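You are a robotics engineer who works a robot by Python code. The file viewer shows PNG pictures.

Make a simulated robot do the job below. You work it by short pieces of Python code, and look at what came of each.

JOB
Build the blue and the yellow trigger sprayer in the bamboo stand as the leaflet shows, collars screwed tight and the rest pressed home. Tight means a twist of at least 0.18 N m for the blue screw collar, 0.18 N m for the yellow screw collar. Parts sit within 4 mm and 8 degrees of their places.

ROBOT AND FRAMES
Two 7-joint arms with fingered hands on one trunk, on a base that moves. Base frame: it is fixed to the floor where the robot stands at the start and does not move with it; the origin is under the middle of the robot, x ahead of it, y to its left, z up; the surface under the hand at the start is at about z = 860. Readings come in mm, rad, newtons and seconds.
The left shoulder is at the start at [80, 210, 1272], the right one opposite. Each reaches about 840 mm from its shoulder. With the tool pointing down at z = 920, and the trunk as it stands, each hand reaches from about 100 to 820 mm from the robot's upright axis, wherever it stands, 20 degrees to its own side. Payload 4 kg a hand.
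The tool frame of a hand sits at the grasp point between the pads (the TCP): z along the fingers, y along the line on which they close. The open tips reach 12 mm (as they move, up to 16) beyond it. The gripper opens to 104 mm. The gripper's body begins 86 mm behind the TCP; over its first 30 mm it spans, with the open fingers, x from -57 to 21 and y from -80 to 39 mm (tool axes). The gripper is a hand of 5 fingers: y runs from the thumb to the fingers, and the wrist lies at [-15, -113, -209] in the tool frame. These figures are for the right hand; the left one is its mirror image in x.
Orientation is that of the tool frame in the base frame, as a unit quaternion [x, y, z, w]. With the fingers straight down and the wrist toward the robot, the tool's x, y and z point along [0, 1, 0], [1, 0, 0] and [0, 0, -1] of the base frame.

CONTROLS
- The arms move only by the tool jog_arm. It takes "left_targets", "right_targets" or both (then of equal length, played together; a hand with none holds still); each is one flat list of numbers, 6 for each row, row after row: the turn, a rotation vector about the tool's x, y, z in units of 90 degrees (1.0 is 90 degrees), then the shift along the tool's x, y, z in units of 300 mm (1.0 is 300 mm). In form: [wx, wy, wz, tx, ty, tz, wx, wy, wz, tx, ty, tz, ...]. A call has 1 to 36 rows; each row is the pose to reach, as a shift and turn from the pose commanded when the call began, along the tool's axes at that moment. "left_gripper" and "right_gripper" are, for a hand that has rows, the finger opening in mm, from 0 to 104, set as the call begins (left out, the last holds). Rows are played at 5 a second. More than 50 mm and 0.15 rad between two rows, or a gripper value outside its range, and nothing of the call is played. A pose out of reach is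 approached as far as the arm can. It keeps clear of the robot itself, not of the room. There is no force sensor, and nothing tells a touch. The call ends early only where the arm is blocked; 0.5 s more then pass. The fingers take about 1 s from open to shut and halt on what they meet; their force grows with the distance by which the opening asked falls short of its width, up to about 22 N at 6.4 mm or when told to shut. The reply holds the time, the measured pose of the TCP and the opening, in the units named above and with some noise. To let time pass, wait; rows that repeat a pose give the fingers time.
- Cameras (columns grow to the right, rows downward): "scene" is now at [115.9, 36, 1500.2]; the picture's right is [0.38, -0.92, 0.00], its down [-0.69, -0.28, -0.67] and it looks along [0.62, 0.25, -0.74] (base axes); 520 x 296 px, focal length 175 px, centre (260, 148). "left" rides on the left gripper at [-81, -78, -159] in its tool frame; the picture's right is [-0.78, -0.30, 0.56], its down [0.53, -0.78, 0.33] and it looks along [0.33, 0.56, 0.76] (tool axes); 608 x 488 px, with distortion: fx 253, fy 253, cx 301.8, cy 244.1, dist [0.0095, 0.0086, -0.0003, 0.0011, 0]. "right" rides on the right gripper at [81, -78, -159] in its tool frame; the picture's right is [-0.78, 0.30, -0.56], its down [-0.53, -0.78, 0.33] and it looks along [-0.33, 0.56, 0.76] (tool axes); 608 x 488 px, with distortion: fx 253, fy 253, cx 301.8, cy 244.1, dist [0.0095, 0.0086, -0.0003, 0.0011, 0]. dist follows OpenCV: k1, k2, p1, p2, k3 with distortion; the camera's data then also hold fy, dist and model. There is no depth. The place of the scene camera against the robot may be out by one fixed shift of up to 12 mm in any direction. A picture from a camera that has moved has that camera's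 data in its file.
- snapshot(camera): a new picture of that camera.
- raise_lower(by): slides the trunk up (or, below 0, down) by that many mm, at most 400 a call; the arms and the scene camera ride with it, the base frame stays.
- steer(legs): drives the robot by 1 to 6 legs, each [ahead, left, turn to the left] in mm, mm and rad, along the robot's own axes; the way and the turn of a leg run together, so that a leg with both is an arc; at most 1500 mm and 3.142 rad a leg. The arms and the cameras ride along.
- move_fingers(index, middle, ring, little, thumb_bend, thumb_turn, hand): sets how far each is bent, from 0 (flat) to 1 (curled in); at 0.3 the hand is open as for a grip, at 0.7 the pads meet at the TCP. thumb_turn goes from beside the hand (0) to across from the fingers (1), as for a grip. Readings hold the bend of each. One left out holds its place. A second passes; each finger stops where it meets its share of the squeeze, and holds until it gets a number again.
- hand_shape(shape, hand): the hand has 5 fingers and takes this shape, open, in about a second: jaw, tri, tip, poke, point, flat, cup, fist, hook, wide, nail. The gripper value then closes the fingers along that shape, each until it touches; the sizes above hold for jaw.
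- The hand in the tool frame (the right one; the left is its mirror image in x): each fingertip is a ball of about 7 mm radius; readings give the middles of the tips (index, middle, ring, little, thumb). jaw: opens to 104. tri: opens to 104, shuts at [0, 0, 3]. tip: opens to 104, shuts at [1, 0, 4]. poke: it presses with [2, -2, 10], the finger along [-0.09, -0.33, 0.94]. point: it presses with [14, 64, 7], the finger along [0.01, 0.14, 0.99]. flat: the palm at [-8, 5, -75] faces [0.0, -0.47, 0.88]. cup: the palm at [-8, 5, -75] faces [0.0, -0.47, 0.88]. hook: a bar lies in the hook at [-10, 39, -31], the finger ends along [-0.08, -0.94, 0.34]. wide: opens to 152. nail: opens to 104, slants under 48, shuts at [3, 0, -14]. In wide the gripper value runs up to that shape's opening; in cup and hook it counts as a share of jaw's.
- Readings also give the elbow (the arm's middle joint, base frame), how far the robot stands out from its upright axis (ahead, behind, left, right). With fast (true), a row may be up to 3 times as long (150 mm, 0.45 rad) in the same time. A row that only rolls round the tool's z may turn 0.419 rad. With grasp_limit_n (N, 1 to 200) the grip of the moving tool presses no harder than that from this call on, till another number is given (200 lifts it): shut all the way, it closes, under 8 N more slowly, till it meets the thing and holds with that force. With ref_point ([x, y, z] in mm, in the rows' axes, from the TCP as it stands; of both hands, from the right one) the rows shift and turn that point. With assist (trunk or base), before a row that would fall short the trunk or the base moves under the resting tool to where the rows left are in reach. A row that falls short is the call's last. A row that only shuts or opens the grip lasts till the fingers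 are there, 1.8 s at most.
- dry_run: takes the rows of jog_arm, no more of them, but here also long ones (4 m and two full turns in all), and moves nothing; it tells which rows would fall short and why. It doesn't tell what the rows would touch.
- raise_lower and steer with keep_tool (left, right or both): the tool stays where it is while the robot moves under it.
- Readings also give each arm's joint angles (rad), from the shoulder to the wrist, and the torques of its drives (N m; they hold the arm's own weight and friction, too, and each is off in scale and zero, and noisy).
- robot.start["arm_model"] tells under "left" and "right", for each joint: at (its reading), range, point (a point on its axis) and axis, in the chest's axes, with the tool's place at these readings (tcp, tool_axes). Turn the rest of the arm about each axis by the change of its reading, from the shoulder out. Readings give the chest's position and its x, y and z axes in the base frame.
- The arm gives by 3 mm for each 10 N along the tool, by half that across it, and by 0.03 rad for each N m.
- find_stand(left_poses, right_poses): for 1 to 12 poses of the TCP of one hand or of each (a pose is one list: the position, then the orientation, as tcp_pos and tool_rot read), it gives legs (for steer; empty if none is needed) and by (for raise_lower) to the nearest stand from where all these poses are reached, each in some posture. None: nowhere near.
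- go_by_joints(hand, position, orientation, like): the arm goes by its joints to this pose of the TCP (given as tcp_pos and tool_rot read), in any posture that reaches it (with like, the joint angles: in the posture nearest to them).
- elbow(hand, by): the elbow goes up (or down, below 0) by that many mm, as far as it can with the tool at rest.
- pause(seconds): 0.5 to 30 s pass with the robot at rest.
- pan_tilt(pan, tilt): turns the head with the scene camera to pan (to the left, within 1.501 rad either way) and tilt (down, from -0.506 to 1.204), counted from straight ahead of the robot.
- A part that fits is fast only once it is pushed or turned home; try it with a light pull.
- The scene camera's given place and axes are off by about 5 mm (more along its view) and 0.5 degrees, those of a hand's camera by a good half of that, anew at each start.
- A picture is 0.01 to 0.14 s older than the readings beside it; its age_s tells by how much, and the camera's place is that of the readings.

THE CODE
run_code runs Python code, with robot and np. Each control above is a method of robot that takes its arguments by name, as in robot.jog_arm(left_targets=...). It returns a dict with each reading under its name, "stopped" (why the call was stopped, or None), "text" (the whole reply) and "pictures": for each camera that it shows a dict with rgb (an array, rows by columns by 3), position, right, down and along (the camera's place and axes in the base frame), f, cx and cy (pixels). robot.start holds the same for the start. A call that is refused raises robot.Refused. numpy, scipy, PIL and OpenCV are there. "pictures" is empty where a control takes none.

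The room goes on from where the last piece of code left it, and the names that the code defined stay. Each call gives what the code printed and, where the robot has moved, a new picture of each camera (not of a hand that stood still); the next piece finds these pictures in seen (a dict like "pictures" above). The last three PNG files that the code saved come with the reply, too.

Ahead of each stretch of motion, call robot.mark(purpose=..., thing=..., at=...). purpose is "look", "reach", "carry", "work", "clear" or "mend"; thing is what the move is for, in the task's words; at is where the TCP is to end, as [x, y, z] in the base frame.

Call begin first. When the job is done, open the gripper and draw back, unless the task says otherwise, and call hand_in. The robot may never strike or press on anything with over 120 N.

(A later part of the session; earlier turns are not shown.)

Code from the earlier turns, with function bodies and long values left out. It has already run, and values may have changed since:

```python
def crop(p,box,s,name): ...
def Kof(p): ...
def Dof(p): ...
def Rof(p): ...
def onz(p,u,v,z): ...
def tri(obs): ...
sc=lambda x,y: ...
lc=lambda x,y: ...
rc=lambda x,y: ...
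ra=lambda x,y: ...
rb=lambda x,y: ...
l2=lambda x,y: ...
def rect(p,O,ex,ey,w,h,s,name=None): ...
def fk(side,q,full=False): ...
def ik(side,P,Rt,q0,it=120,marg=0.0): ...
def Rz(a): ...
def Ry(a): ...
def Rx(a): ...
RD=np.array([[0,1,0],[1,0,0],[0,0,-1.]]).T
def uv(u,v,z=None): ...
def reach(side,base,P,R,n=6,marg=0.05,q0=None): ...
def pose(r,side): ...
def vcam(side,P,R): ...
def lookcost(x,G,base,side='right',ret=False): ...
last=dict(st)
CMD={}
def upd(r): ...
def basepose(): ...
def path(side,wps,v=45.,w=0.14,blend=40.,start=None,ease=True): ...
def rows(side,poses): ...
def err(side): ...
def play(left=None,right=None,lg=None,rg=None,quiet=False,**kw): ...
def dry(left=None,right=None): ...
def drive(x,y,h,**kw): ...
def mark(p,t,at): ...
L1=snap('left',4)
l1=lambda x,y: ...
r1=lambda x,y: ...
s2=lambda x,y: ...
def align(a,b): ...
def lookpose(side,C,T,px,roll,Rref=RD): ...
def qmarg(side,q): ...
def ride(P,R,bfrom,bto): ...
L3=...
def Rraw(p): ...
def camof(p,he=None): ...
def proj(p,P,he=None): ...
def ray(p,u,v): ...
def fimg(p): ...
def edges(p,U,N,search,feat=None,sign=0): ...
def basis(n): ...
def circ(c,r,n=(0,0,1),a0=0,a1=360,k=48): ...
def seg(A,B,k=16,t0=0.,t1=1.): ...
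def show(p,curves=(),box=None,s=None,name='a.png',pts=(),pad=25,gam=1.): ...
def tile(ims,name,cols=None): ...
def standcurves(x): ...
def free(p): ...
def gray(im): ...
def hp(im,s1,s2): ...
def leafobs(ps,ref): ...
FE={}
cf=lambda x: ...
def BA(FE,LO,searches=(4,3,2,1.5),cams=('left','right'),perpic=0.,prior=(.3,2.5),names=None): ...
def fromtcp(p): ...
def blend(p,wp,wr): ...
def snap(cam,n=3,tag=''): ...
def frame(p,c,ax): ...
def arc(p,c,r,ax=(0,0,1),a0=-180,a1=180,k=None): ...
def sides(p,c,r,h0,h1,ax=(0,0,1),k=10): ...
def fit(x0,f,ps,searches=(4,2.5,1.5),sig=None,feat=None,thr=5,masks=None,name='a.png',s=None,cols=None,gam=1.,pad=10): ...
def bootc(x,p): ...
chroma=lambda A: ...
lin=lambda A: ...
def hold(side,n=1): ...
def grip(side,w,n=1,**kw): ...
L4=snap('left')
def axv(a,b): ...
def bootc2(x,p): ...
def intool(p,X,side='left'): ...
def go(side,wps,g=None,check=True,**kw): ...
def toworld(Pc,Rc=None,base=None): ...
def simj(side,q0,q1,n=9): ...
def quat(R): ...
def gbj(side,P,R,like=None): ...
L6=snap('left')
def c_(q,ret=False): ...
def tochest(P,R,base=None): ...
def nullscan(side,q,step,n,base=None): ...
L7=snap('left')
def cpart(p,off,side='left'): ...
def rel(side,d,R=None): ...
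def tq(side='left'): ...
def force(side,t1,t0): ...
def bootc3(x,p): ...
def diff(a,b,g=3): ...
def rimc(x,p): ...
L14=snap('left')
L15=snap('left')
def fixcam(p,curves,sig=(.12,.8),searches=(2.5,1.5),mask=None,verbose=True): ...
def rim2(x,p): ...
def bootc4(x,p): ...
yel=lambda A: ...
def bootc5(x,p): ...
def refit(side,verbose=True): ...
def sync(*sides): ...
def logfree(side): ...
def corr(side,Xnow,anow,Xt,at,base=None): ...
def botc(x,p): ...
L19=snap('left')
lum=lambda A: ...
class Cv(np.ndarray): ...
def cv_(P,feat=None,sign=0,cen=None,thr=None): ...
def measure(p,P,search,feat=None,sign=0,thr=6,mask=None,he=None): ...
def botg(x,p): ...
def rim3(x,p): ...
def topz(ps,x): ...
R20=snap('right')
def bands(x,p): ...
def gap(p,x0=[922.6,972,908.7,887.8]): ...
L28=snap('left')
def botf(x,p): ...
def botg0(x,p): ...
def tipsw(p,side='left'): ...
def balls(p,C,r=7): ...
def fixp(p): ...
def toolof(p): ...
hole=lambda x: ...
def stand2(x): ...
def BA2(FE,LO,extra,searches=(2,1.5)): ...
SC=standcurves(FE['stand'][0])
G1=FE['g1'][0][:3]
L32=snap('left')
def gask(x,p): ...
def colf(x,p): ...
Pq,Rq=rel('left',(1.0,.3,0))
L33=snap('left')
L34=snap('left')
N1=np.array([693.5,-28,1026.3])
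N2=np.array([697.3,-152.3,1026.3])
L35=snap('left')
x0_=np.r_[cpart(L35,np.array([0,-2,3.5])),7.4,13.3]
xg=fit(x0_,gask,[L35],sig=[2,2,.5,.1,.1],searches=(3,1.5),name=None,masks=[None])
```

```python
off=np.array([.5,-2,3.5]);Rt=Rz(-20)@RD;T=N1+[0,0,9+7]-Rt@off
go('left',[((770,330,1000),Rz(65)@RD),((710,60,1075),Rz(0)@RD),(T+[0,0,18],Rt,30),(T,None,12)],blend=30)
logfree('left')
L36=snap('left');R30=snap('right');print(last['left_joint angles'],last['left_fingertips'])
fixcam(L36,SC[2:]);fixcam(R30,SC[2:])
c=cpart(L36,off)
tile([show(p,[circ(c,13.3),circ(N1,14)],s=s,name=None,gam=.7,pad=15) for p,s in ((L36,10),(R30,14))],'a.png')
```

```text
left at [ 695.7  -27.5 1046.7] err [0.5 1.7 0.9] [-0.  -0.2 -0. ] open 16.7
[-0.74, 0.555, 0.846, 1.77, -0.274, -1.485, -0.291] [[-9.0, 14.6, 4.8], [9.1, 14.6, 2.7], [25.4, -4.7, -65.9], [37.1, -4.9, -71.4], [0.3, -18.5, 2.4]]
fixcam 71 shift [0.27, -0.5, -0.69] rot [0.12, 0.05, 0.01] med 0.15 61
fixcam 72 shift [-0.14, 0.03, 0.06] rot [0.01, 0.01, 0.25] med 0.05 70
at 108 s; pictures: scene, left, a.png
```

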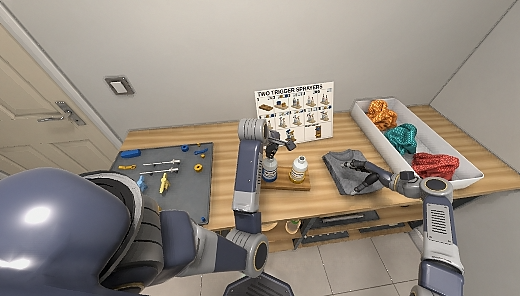

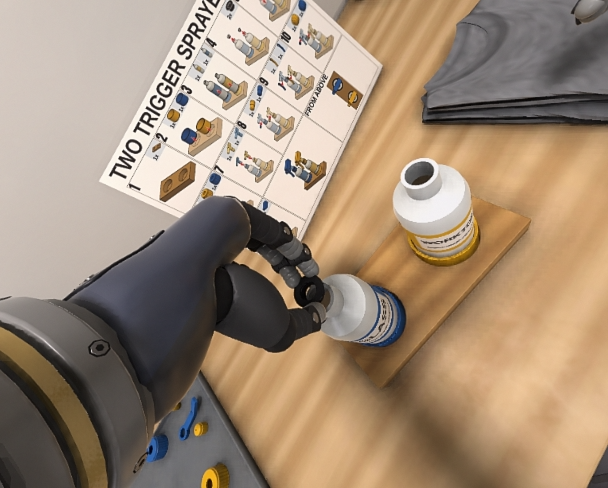

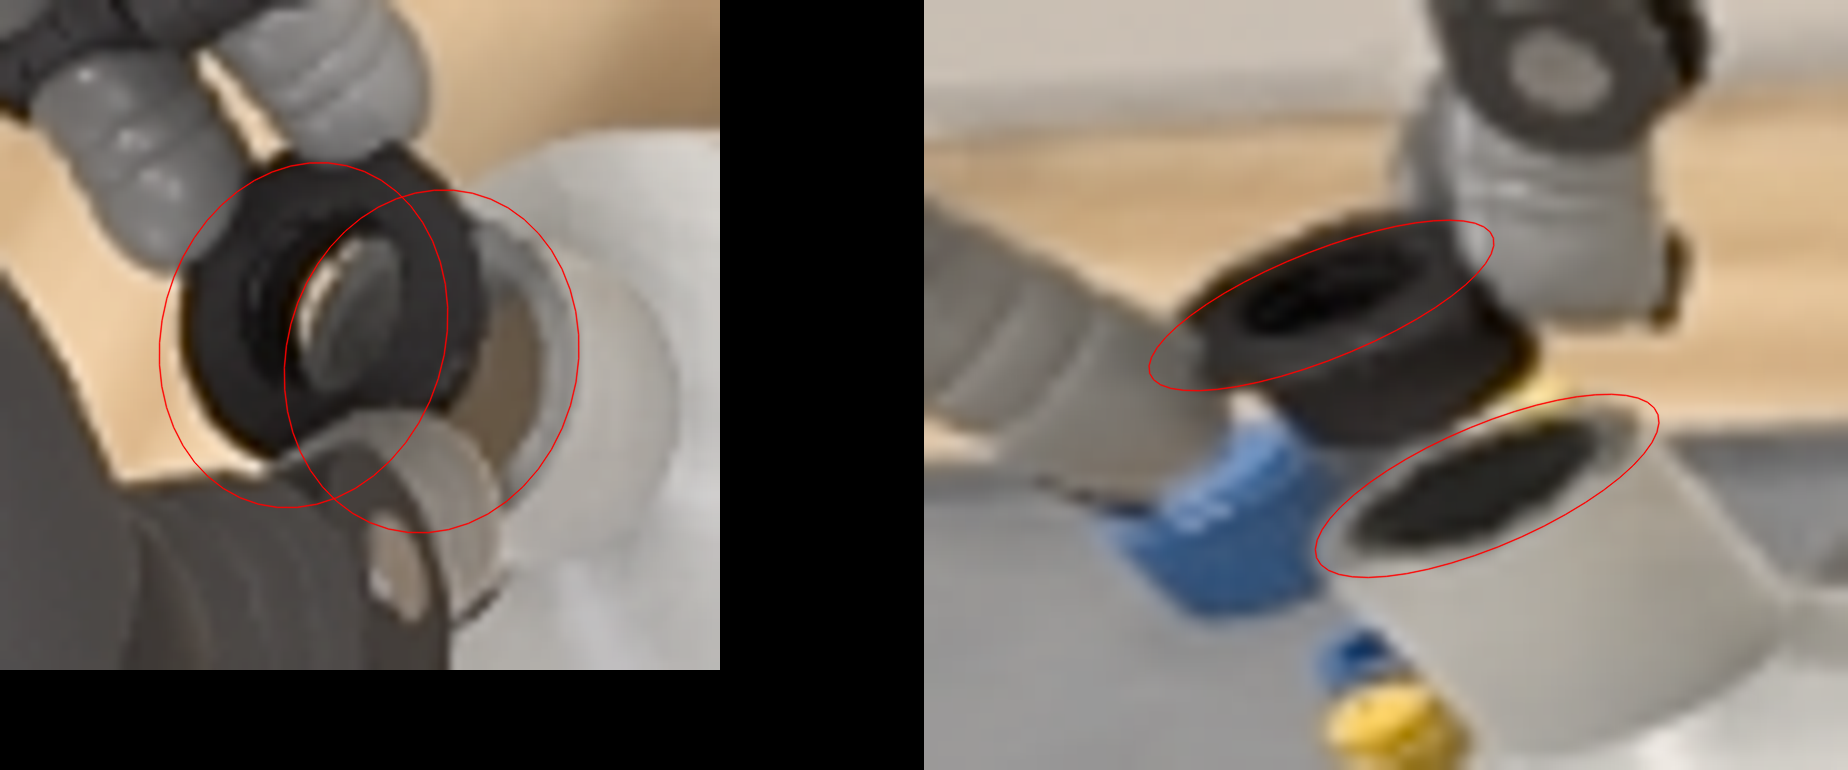

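```python
np.set_printoptions(precision=2)
def neckf(x,p):
    c=np.array(x[:3]);a=(-180,180) if p['cam']=='right' else (-45,60)
    return [cv_(arc(p,c,10.5,(0,0,1),*a),lum,1,c)]
n1=fit(N1,neckf,[L36,R30],sig=[2,2,.5],searches=(2.5,1.5),masks=[None,None],name=None)
def gask3(x,p):
    c=np.array(x[:3]);ax=axv(x[3],x[4]);ri,ro,rs,h=x[5:9]
    if p['cam']=='left':
        return [cv_(arc(p,c,ro,ax,170,230),lum,1,c),cv_(arc(p,c-ax*1.5,ro,ax,-15,95),lum,1,c),cv_(arc(p,c,ri,ax,-70,70),lum,-1,c),cv_(arc(p,c-ax*h,ri,ax,125,235),lum,-1,c-ax*h)]
    return [cv_(arc(p,c,ro,ax,130,235),lum,1,c),cv_(arc(p,c-ax*h,rs,ax,-50,70),lum,1,c),cv_(arc(p,c,ri,ax),lum,1,c,thr=2)]+[cv_(s_,lum,1,c-ax*6) for s_ in sides(p,c,rs,-h+1,-4.5,ax,k=5)]
xg=fit(np.r_[c+Rt@[-1.5,1,-1],0,0,7.4,13.3,10,9],gask3,[L36,R30],sig=[3,3,3,10,10,.15,.15,.5,.5],searches=(3,2,1.5),masks=[None,None],gam=.6,s=12)
ax=axv(*xg[3:5]);print(intool(L36,xg[:3]),xg[:3]-9*ax,n1)
```

```text
fit [ 692.52  -27.6  1026.27] sd [0.36 0.45 0.25] med 0.22 n 47
fit [ 693.78  -29.78 1044.8    -0.6    -2.74    7.32   13.29    9.51    9.53] sd [0.19 0.24 0.2  1.28 1.04 0.27 0.15 0.32 0.37] med 0.14 n 110
[-2.8  -1.03  1.9 ] [ 693.87  -29.35 1035.81] [ 692.52  -27.6  1026.27]
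at 108 s; pictures: a.png
```

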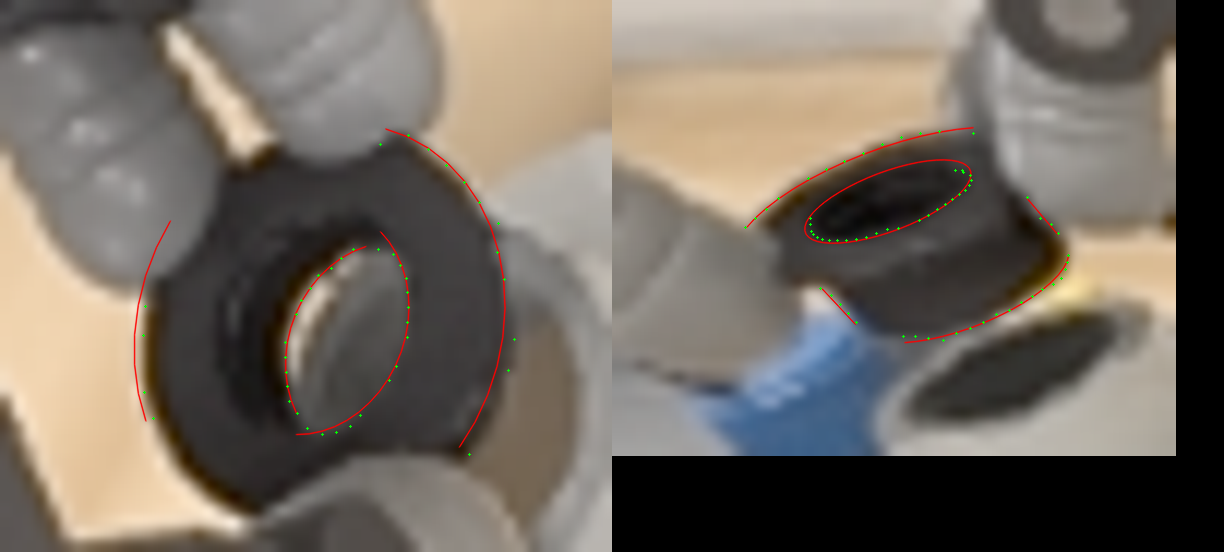

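```python
np.set_printoptions(precision=1)
Pq,Rq=corr('left',xg[:3]-9*ax,ax,[n1[0]+.2,n1[1]-.1,1030],[0,0,1]);t0_=tq()
play(left=[(Pq-[0,0,d],Rq) for d in (-2,0,3,5.5,7.5)])
print('F',force('left',tq(),t0_),last['left_fingertips'])
L37=snap('left');R31=snap('right')
tile([show(p,box=tuple(np.r_[proj(p,N1+[0,0,6])[0]-w,proj(p,N1+[0,0,6])[0]+w].astype(int)),s=s,name=None,gam=.7) for p,w,s in ((L37,36,10),(R31,26,14))],'a.png')
```

```text
left at [ 694.7  -26.1 1032.1] err [ 0.5  0.8 -0.4] [ 0.4 -0.  -0. ] open 16.6
F [-1.7  0.  -0.1] [[-9.2, 14.0, 4.4], [9.0, 14.5, 3.9], [25.4, -4.7, -65.9], [37.1, -4.9, -71.4], [1.5, -18.9, 3.2]]
at 110 s; pictures: scene, left, a.png
```

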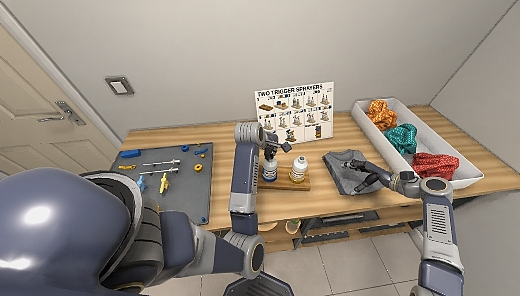

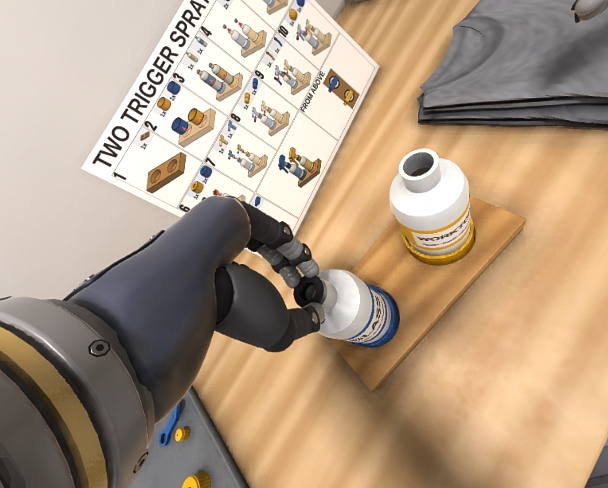

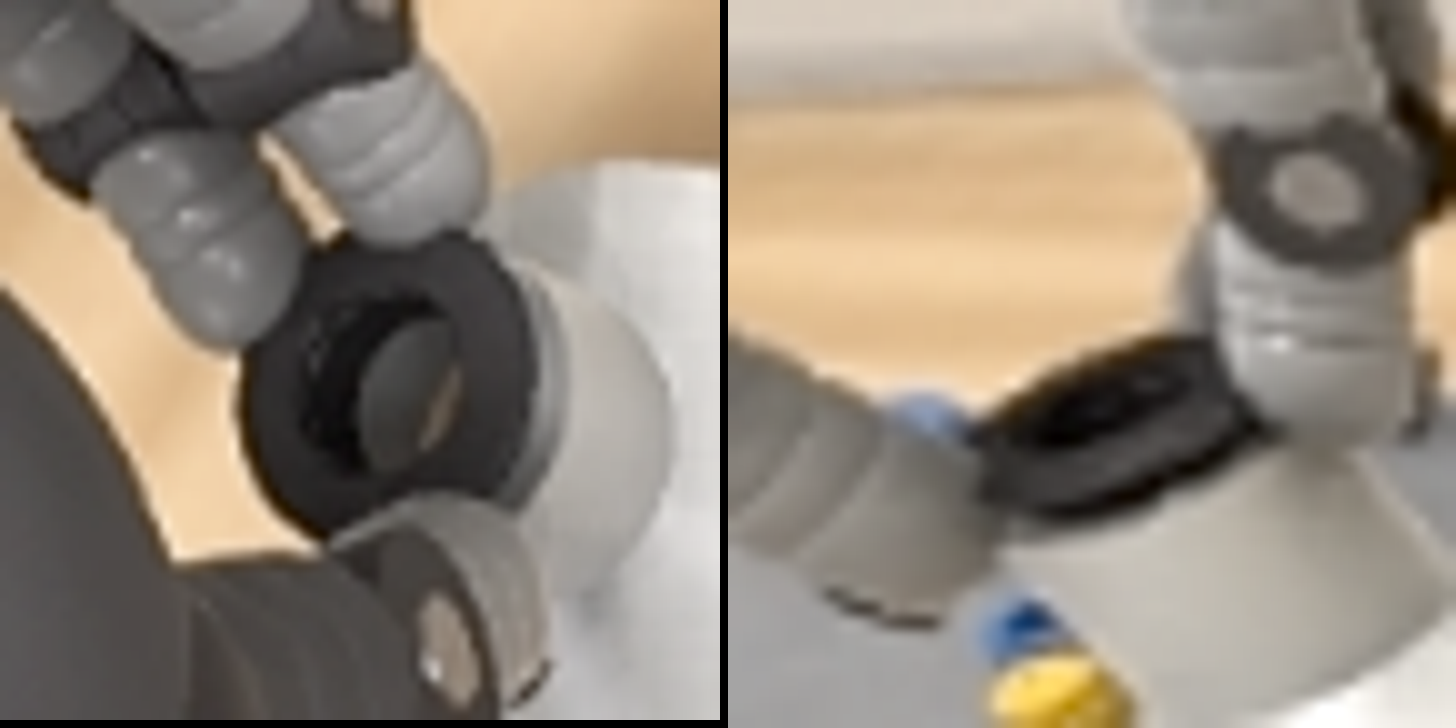

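```python
mark('work','gasket',Pq-[0,0,10])
play(left=[(Pq-[0,0,d],Rq) for d in (9.5,11.5)])
print('F',force('left',tq(),t0_),last['left_fingertips'])
grip('left',34)
L38=snap('left');R32=snap('right')
def near(p,X,w,s,gam=.7,curves=()): u=proj(p,X)[0];return show(p,curves,box=tuple(np.r_[u-w,u+w].astype(int)),s=s,name=None,gam=gam)
tile([near(L38,N1,36,10),near(R32,N1,26,14)],'a.png')
```

```text
left at [ 693.8  -27.3 1031.4] err [-0.4 -0.4  2.9] [ 0.3 -0.1  0. ] open 16.4
F [-0.8 -0.7 -4.6] [[-9.2, 14.0, 4.4], [9.2, 13.8, 2.6], [25.4, -4.7, -65.9], [37.1, -4.9, -71.4], [1.5, -18.9, 3.2]]
left at [ 692.9  -26.2 1029. ] err [-1.3  0.7  0.5] [ 0.4 -0.  -0. ] open 33.8
tips [[-8.4, 24.1, 4.5], [7.6, 24.2, 4.5], [24.5, -6.3, -56.7], [37.2, -7.4, -63.3], [-0.1, -25.9, 3.2]]
at 112 s; pictures: scene, left, a.png
```

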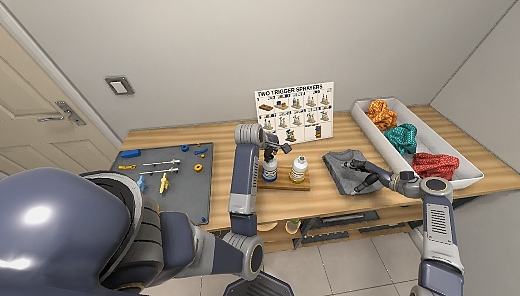

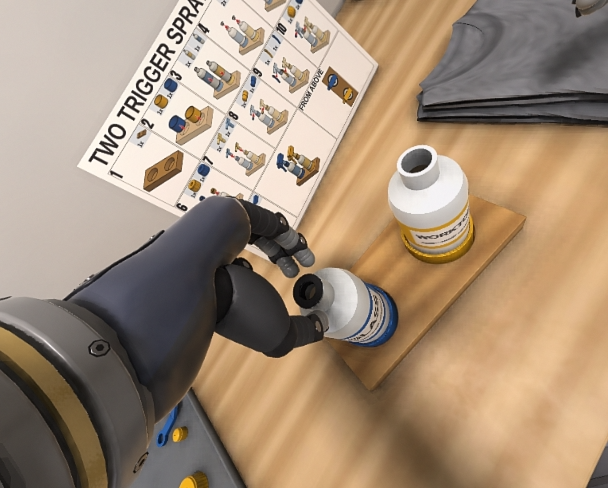

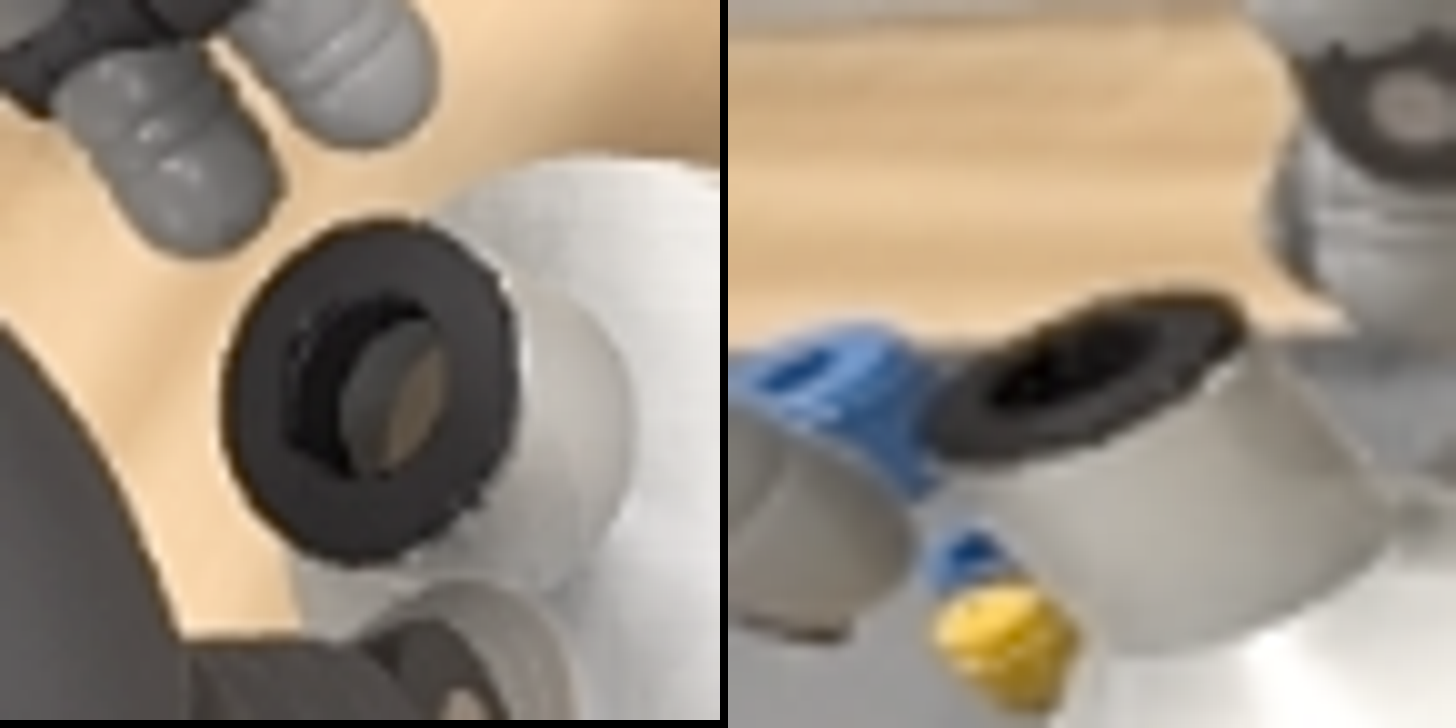

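```python
Rq=Rz(-20)@RD;C=np.array([n1[0]+.5,n1[1]-.3,0]);t0_=tq()
play(left=[(C+[0,0,z],Rq) for z in (1037,1046)],quiet=True)
play(left=[(C+[0,0,z],Rq) for z in (1047,1046,1044,1040,1036,1033)],lg=5)
print('F',force('left',tq(),t0_),last['left_fingertips'])
L39=snap('left');R33=snap('right')
G2=FE['g2'][0][:3].copy();G2[2]=874.7
mark('reach','gasket',G2+[0,0,3])
go('left',[(C+[0,0,1070],None,25),((650,250,1060),Rz(0)@RD),((590,570,1000),Rz(20)@RD),(np.r_[G2[:2],945],Rz(20)@RD,35),(np.r_[G2[:2],903],None,18)],g=42,blend=25)
logfree('left')
L40=snap('left');R34=snap('right');print(last['left_joint angles'],last['left_fingertips'],last['left_elbow'])
xg=fit(np.r_[G2,7.4,13.3],gask,[L40],sig=[3,3,.01,.2,.2],searches=(3,1.5),name='b.png',masks=[None],gam=.6,pad=30)
print(toolof(L40)[0],CMD['left'][0])
tile([near(R33,N1,30,10),near(R34,N1,30,10)],'a.png')
```

```text
left at [ 692.1  -26.7 1040.3] err [-0.9  1.2  7.3] [-0.3 -0.1  0. ] open 5.4
F [  4.1  -2.6 -14.4] [[-8.3, 10.3, 3.9], [7.5, 10.2, 4.2], [24.9, -7.5, -55.7], [35.8, -8.5, -61.3], [0.0, -10.0, 2.5]]
left at [588.3 596.7 904.8] err [-1.5 -0.2  1.8] [ 0.1 -0.1 -0. ] open 42.3
[0.974, 0.817, 1.07, 0.918, -0.075, -1.189, -1.281] [[-8.7, 28.0, 4.5], [9.0, 28.4, 4.1], [24.9, -7.5, -55.7], [35.8, -8.5, -61.3], [0.1, -28.8, 3.2]] [456.7, 270.5, 1137.2]
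fit [589.2 596.8 874.7   7.9  13.4] sd [0.2 0.2 0.  0.2 0.2] med 0.17 n 59
[588.5 596.7 903.6] [589.7 596.9 903.1]
at 122 s; pictures: scene, left, b.png, a.png
```

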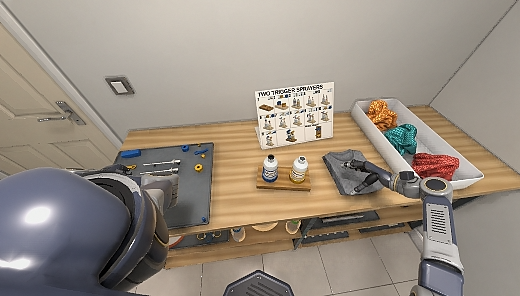

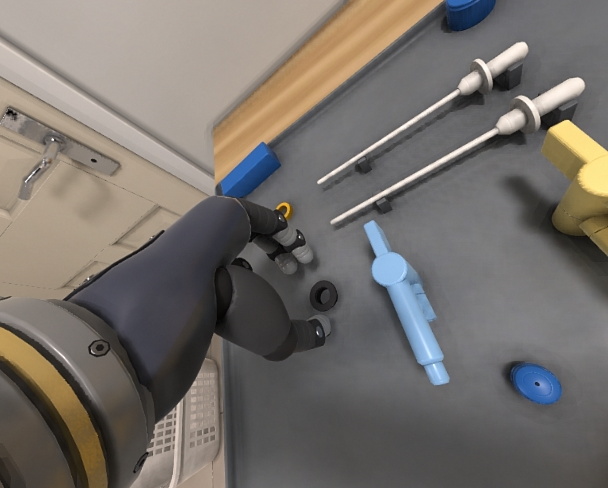

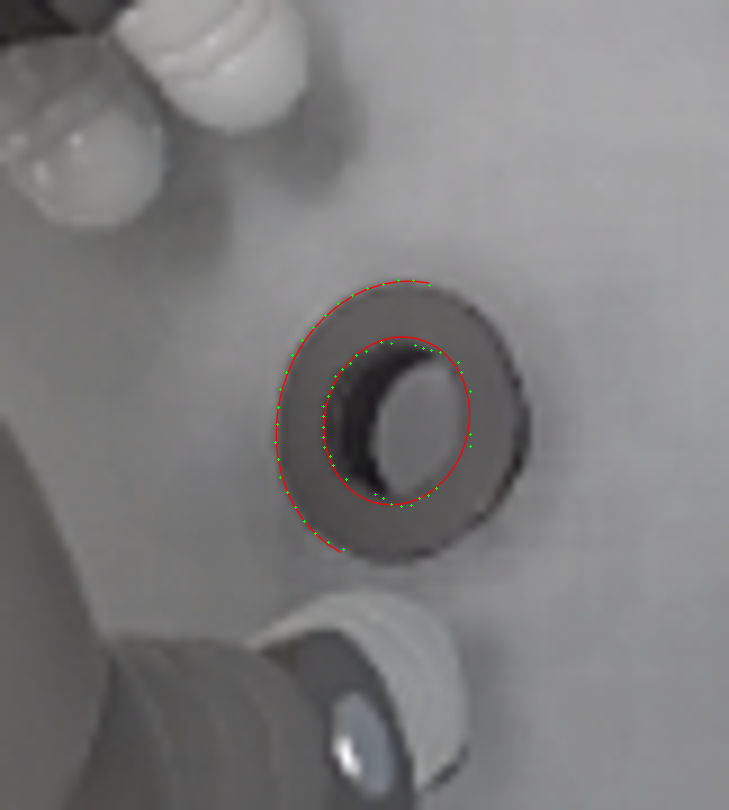

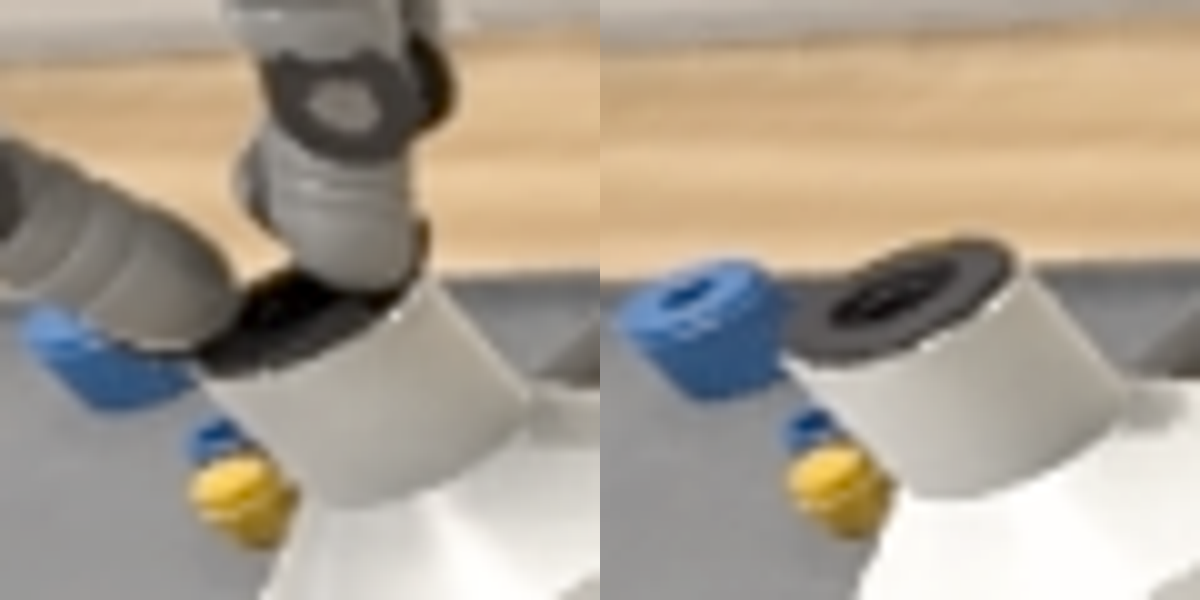

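```python
Pq=np.array([589.4,596.8,877.8]);Rq=CMD['left'][1]
go('left',[(Pq,Rq,10)],g=36);logfree('left')
grip('left',0,grasp_limit_n=8)
assert last['left_opening']>12
mark('carry','gasket',N2+[0,0,6])
go('left',[rel('left',(0,0,60))+(15,)])
print(last['left_fingertips']);assert last['left_opening']>12
off=np.array([-1.5,-1,2]);Rt=Rz(-25)@RD;T=N2+[0,0,9+8]-Rt@off
go('left',[((620,450,1030),Rz(15)@RD),((680,30,1085),Rz(-15)@RD),(T+[0,25,32],Rt),(T+[0,0,14],Rt,25),(T,None,12)],blend=25)
logfree('left')
L41=snap('left');R35=snap('right');print(last['left_joint angles'],last['left_fingertips'])
fixcam(L41,SC[2:]);fixcam(R35,SC[2:],sig=(.06,.6))
c=cpart(L41,off)
n2=fit(N2,neckf,[L41,R35],sig=[2,2,.5],searches=(2.5,1.5),masks=[None,None],name='b.png')
xg=fit(np.r_[c,0,0,7.4,13.3,9.6,9.3],gask3,[L41,R35],sig=[3,3,3,10,10,.15,.15,.3,.3],searches=(4,3,2,1.5),masks=[None,None],gam=.6,s=12,pad=16)
ax=axv(*xg[3:5]);print(intool(L41,xg[:3]),xg[:3]-9*ax,n2)
```

```text
left at [589.9 597.6 879.7] err [0.5 0.8 1.9] [ 0.1 -0.1 -0.1] open 36.0
left at [589.5 596.4 880.2] err [ 0.  -0.6  2.2] [ 0.2 -0.1 -0.1] open 20.2
tips [[-9.2, 14.7, 4.0], [8.8, 15.8, 3.0], [25.0, -7.8, -59.9], [36.3, -7.2, -67.1], [0.4, -16.9, 2.7]]
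left at [589.6 596.3 939.1] err [ 0.1 -0.7  1.1] [ 0.2 -0.1 -0.1] open 16.3
[[-7.3, 13.1, 3.6], [8.6, 13.3, 2.1], [24.9, -3.7, -66.4], [36.6, -6.3, -70.0], [-0.3, -13.3, 1.8]]
left at [ 699.6 -150.5 1045.7] err [0.8 0.9 0.4] [ 0.2 -0.  -0. ] open 0.0
[-0.819, 0.689, 0.696, 1.497, -0.401, -1.37, -0.106] [[-7.6, 3.9, 3.9], [9.0, 4.0, 3.1], [25.1, -4.6, -66.0], [36.9, -5.6, -69.9], [-0.1, -3.5, 3.6]]
fixcam 81 shift [0.04, -0.38, -0.24] rot [0.06, 0.04, -0.01] med 0.12 63
fixcam 82 shift [0.02, -0.07, -0.16] rot [-0.01, 0.02, -0.02] med 0.09 74
fit [ 697.7 -152.8 1026.2] sd [0.2 0.3 0.2] med 0.08 n 59
fit [ 698.3 -147.9 1044.     1.5   15.6    7.4   13.3    9.1    9.3] sd [0.4 0.4 0.4 2.  1.9 0.1 0.2 0.4 0.3] med 0.32 n 69
[ 1.8 -2.3  1.7] [ 698.1 -150.3 1035.3] [ 697.7 -152.8 1026.2]
at 131 s; pictures: scene, left, b.png, a.png
```

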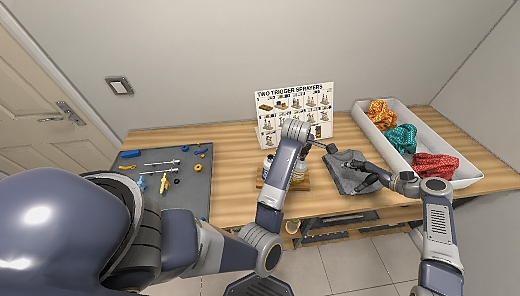

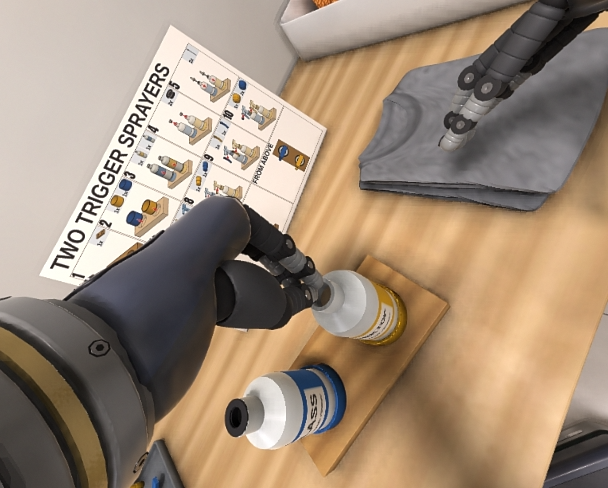

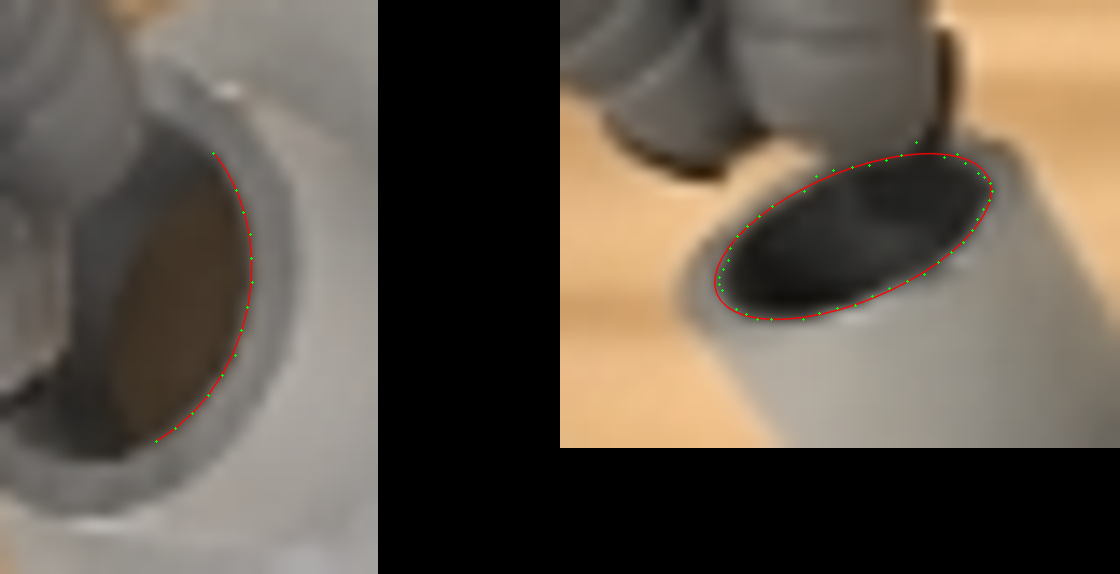

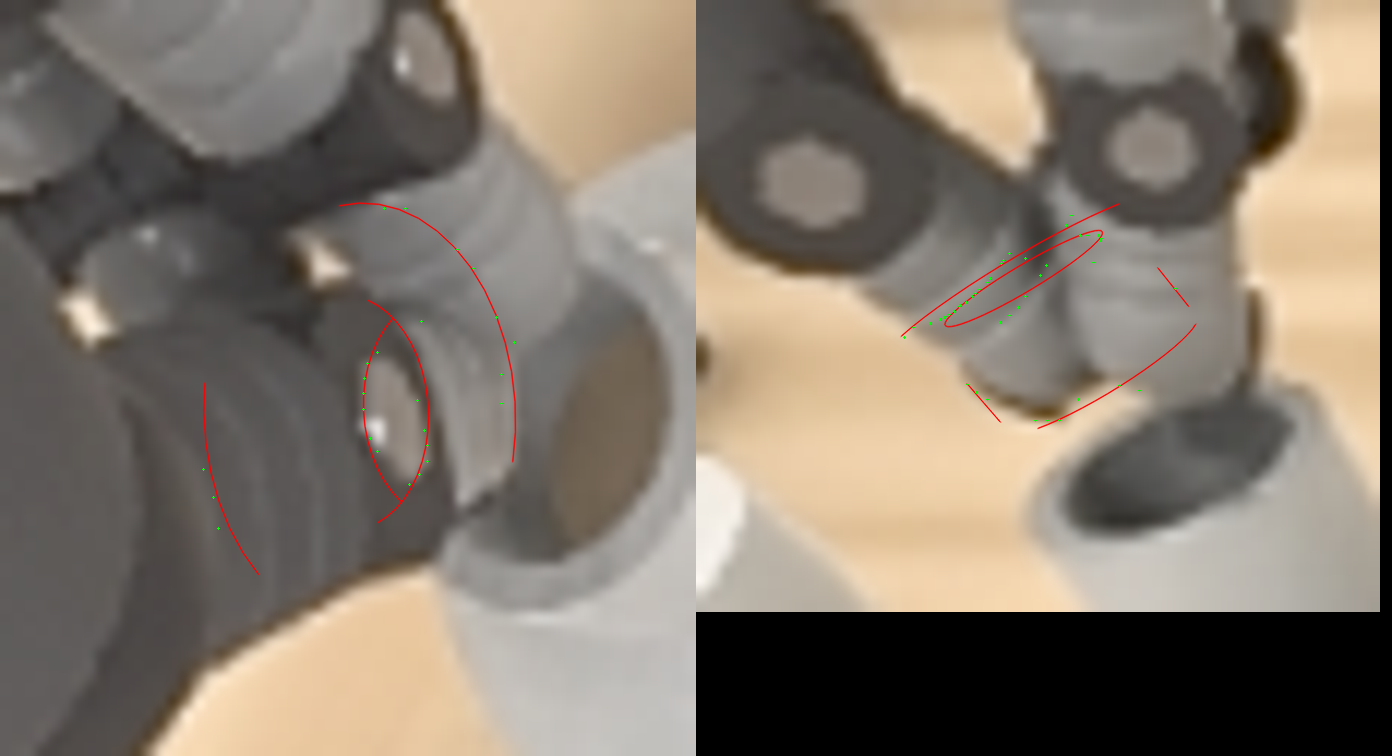

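```python
S3=snap('scene',8)
show(S3,box=(105,135,225,230),s=11,name='a.png')
print(onz(S3,176,181,870))
for p in (L40,): pass
show(R35,box=(0,150,140,300),s=7,name='b.png');
```

```text
a.png box (105, 135, 225, 230) scale 11
[633.3 398.9 870. ]
b.png box (0, 150, 140, 300) scale 7
at 131 s; pictures: a.png, b.png
```

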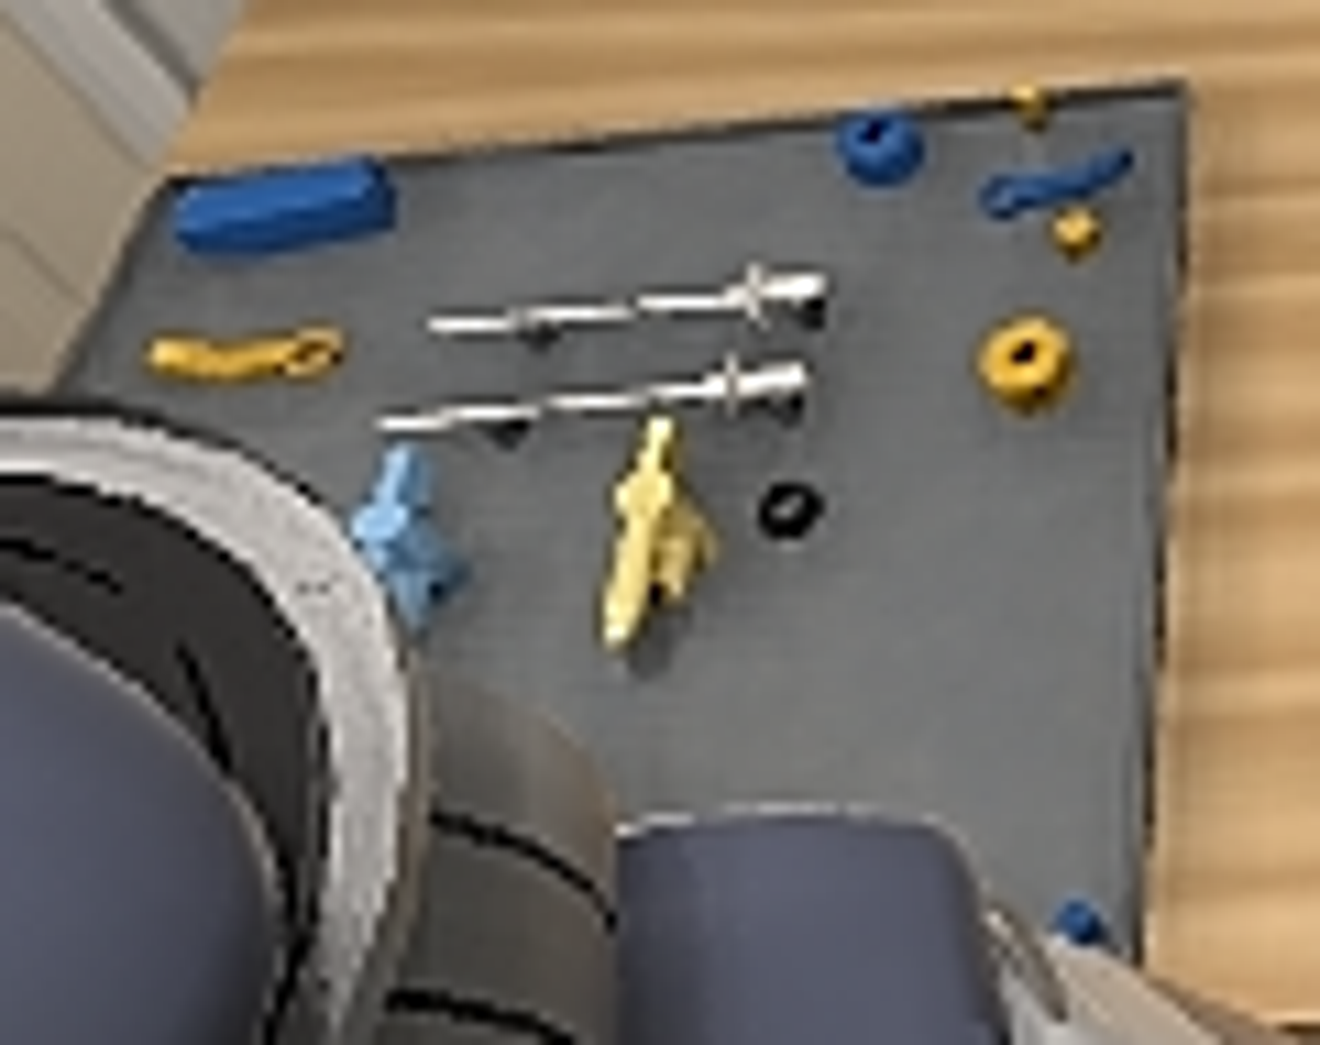

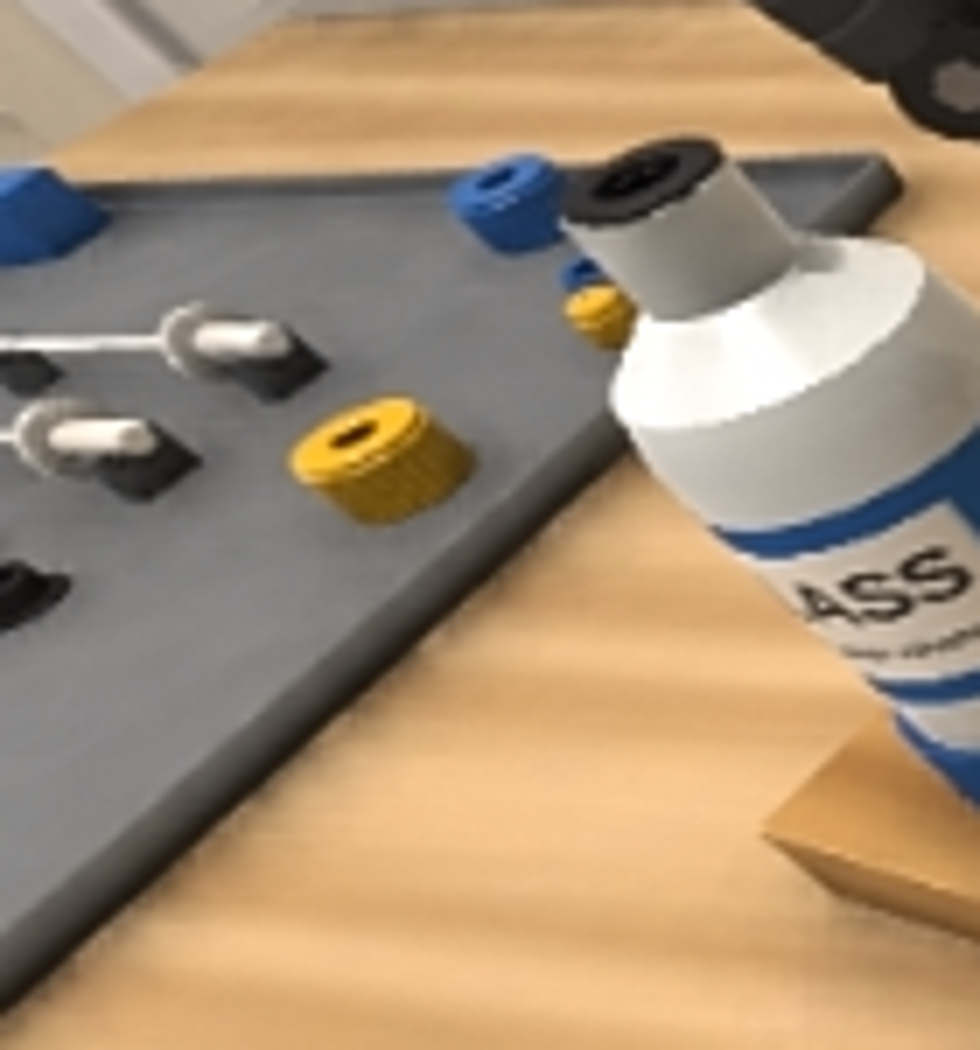

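```python
G3=onz(S3,105+790/11-.5,135+510/11-.5,870);print(G3)
mark('mend','gasket',np.r_[G3[:2],877])
Rg=Rz(13)@Rx(18)@RD;print(Rg[:,2],Rg[:,0])
go('left',[(CMD['left'][0]+[0,0,35],None,30),((665,60,1085),Rz(-5)@RD),((640,330,1010),Rg),(np.r_[G3[:2]+[2,-8],965],Rg)],g=40,blend=25)
r=upd(robot.hand_shape(shape='tip',hand='left'));print(last['left_fingertips'],last['left_opening'])
logfree('left')
L42=snap('left')
show(L42,[circ(np.r_[G3[:2],867],13.3)],box=(230,200,430,420),s=5,gam=.7);
```

```text
[634.1 397.7 870. ]
[-0.1  0.3 -1. ] [-0.2  0.9  0.3]
left at [635.7 389.1 965.6] err [-0.4 -0.6  0.6] [-0.3  0.3 -0.1] open 39.1
[[-0.8, 54.9, 4.2], [9.8, -4.3, -44.4], [24.8, -7.3, -56.5], [36.1, -7.6, -62.5], [0.4, -59.7, 2.0]] 95.2
a.png box (230, 200, 430, 420) scale 5
at 135 s; pictures: scene, left, a.png
```

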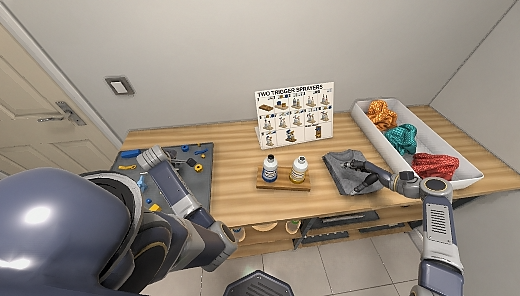

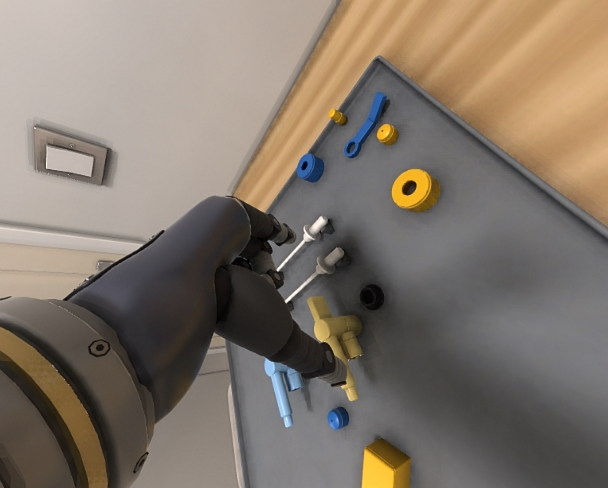

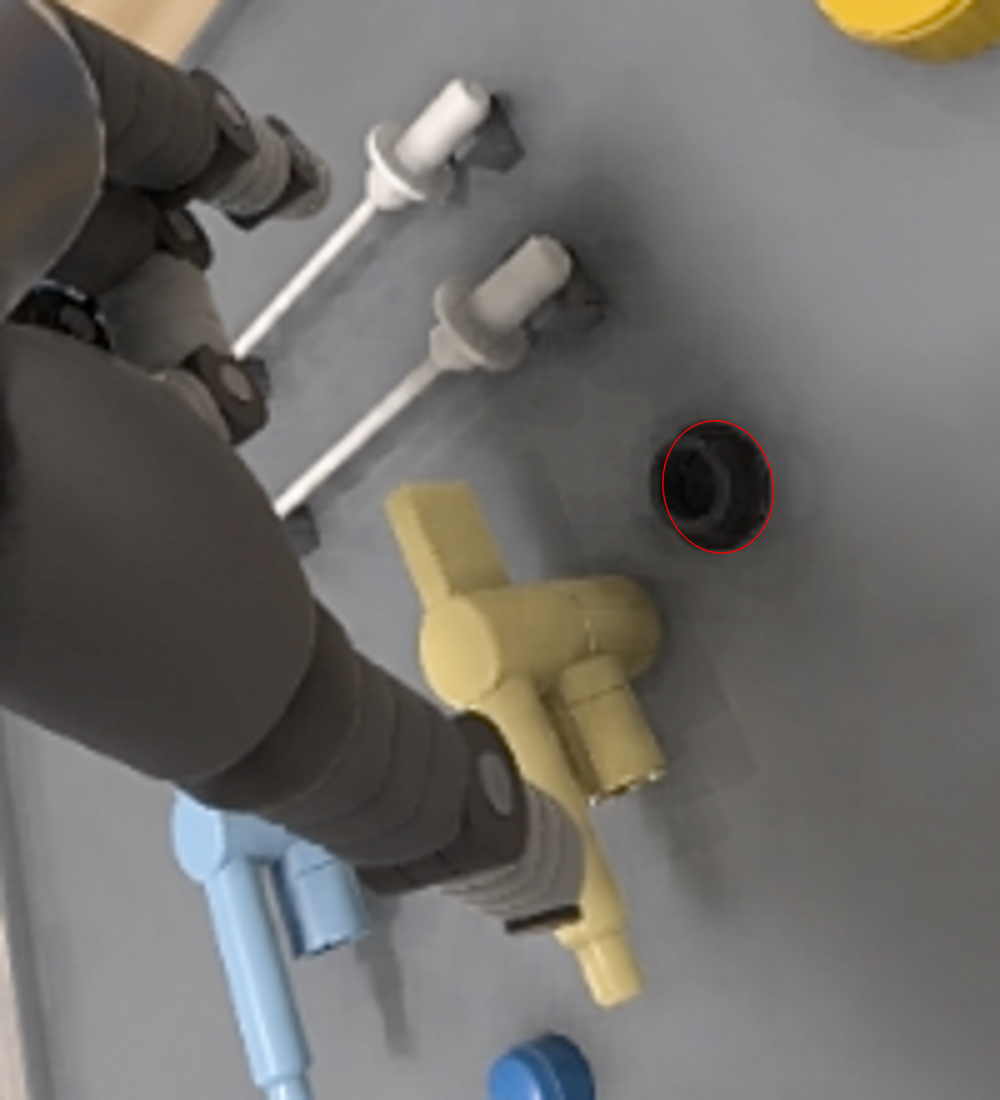

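```python
np.set_printoptions(precision=2)
def headtop(x,p):
    c=np.array(x[:3]);return [arc(p,c,x[3],a0=-180,a1=180)]+sides(p,c,x[3],-50,-20,k=8)
print(tri([(L42,230+460/5-.5,200+650/5-.5),(L6,321,397),(L1,*l1(537,610))]))
print(tri([(L40,389,268),(L19,453.5,211),(L28,544.5,326),(L1,*l1(350,742))]))
def gup(x,p):
    c=np.array(x[:3]);return [cv_(arc(p,c,13.3,a0=-110,a1=110),lum,1,c,thr=2),cv_(arc(p,c+[0,0,8],9.5,a0=120,a1=240),lum,1,c,thr=2),cv_(arc(p,c+[0,0,8],7.4),lum,1,c+[0,0,8],thr=1.5)]
xg=fit(np.r_[G3[:2],866.5],gup,[L42],sig=[3,3,.1],searches=(3,1.5),gam=.5,s=14)
tile([near(p,(607,429,900),w,s,gam=.8) for p,w,s in ((L42,60,7),(L7,45,9))],'b.png')
```

```text
(array([611.45, 428.12, 917.95]), [0.8, 2.7, 2.5])
(array([588.21, 527.6 , 919.23]), [0.6, 1.0, 1.4, 1.1])
fit [634.79 399.27 866.5 ] sd [0.18 0.24 0.1 ] med 0.23 n 76
at 135 s; pictures: a.png, b.png
```

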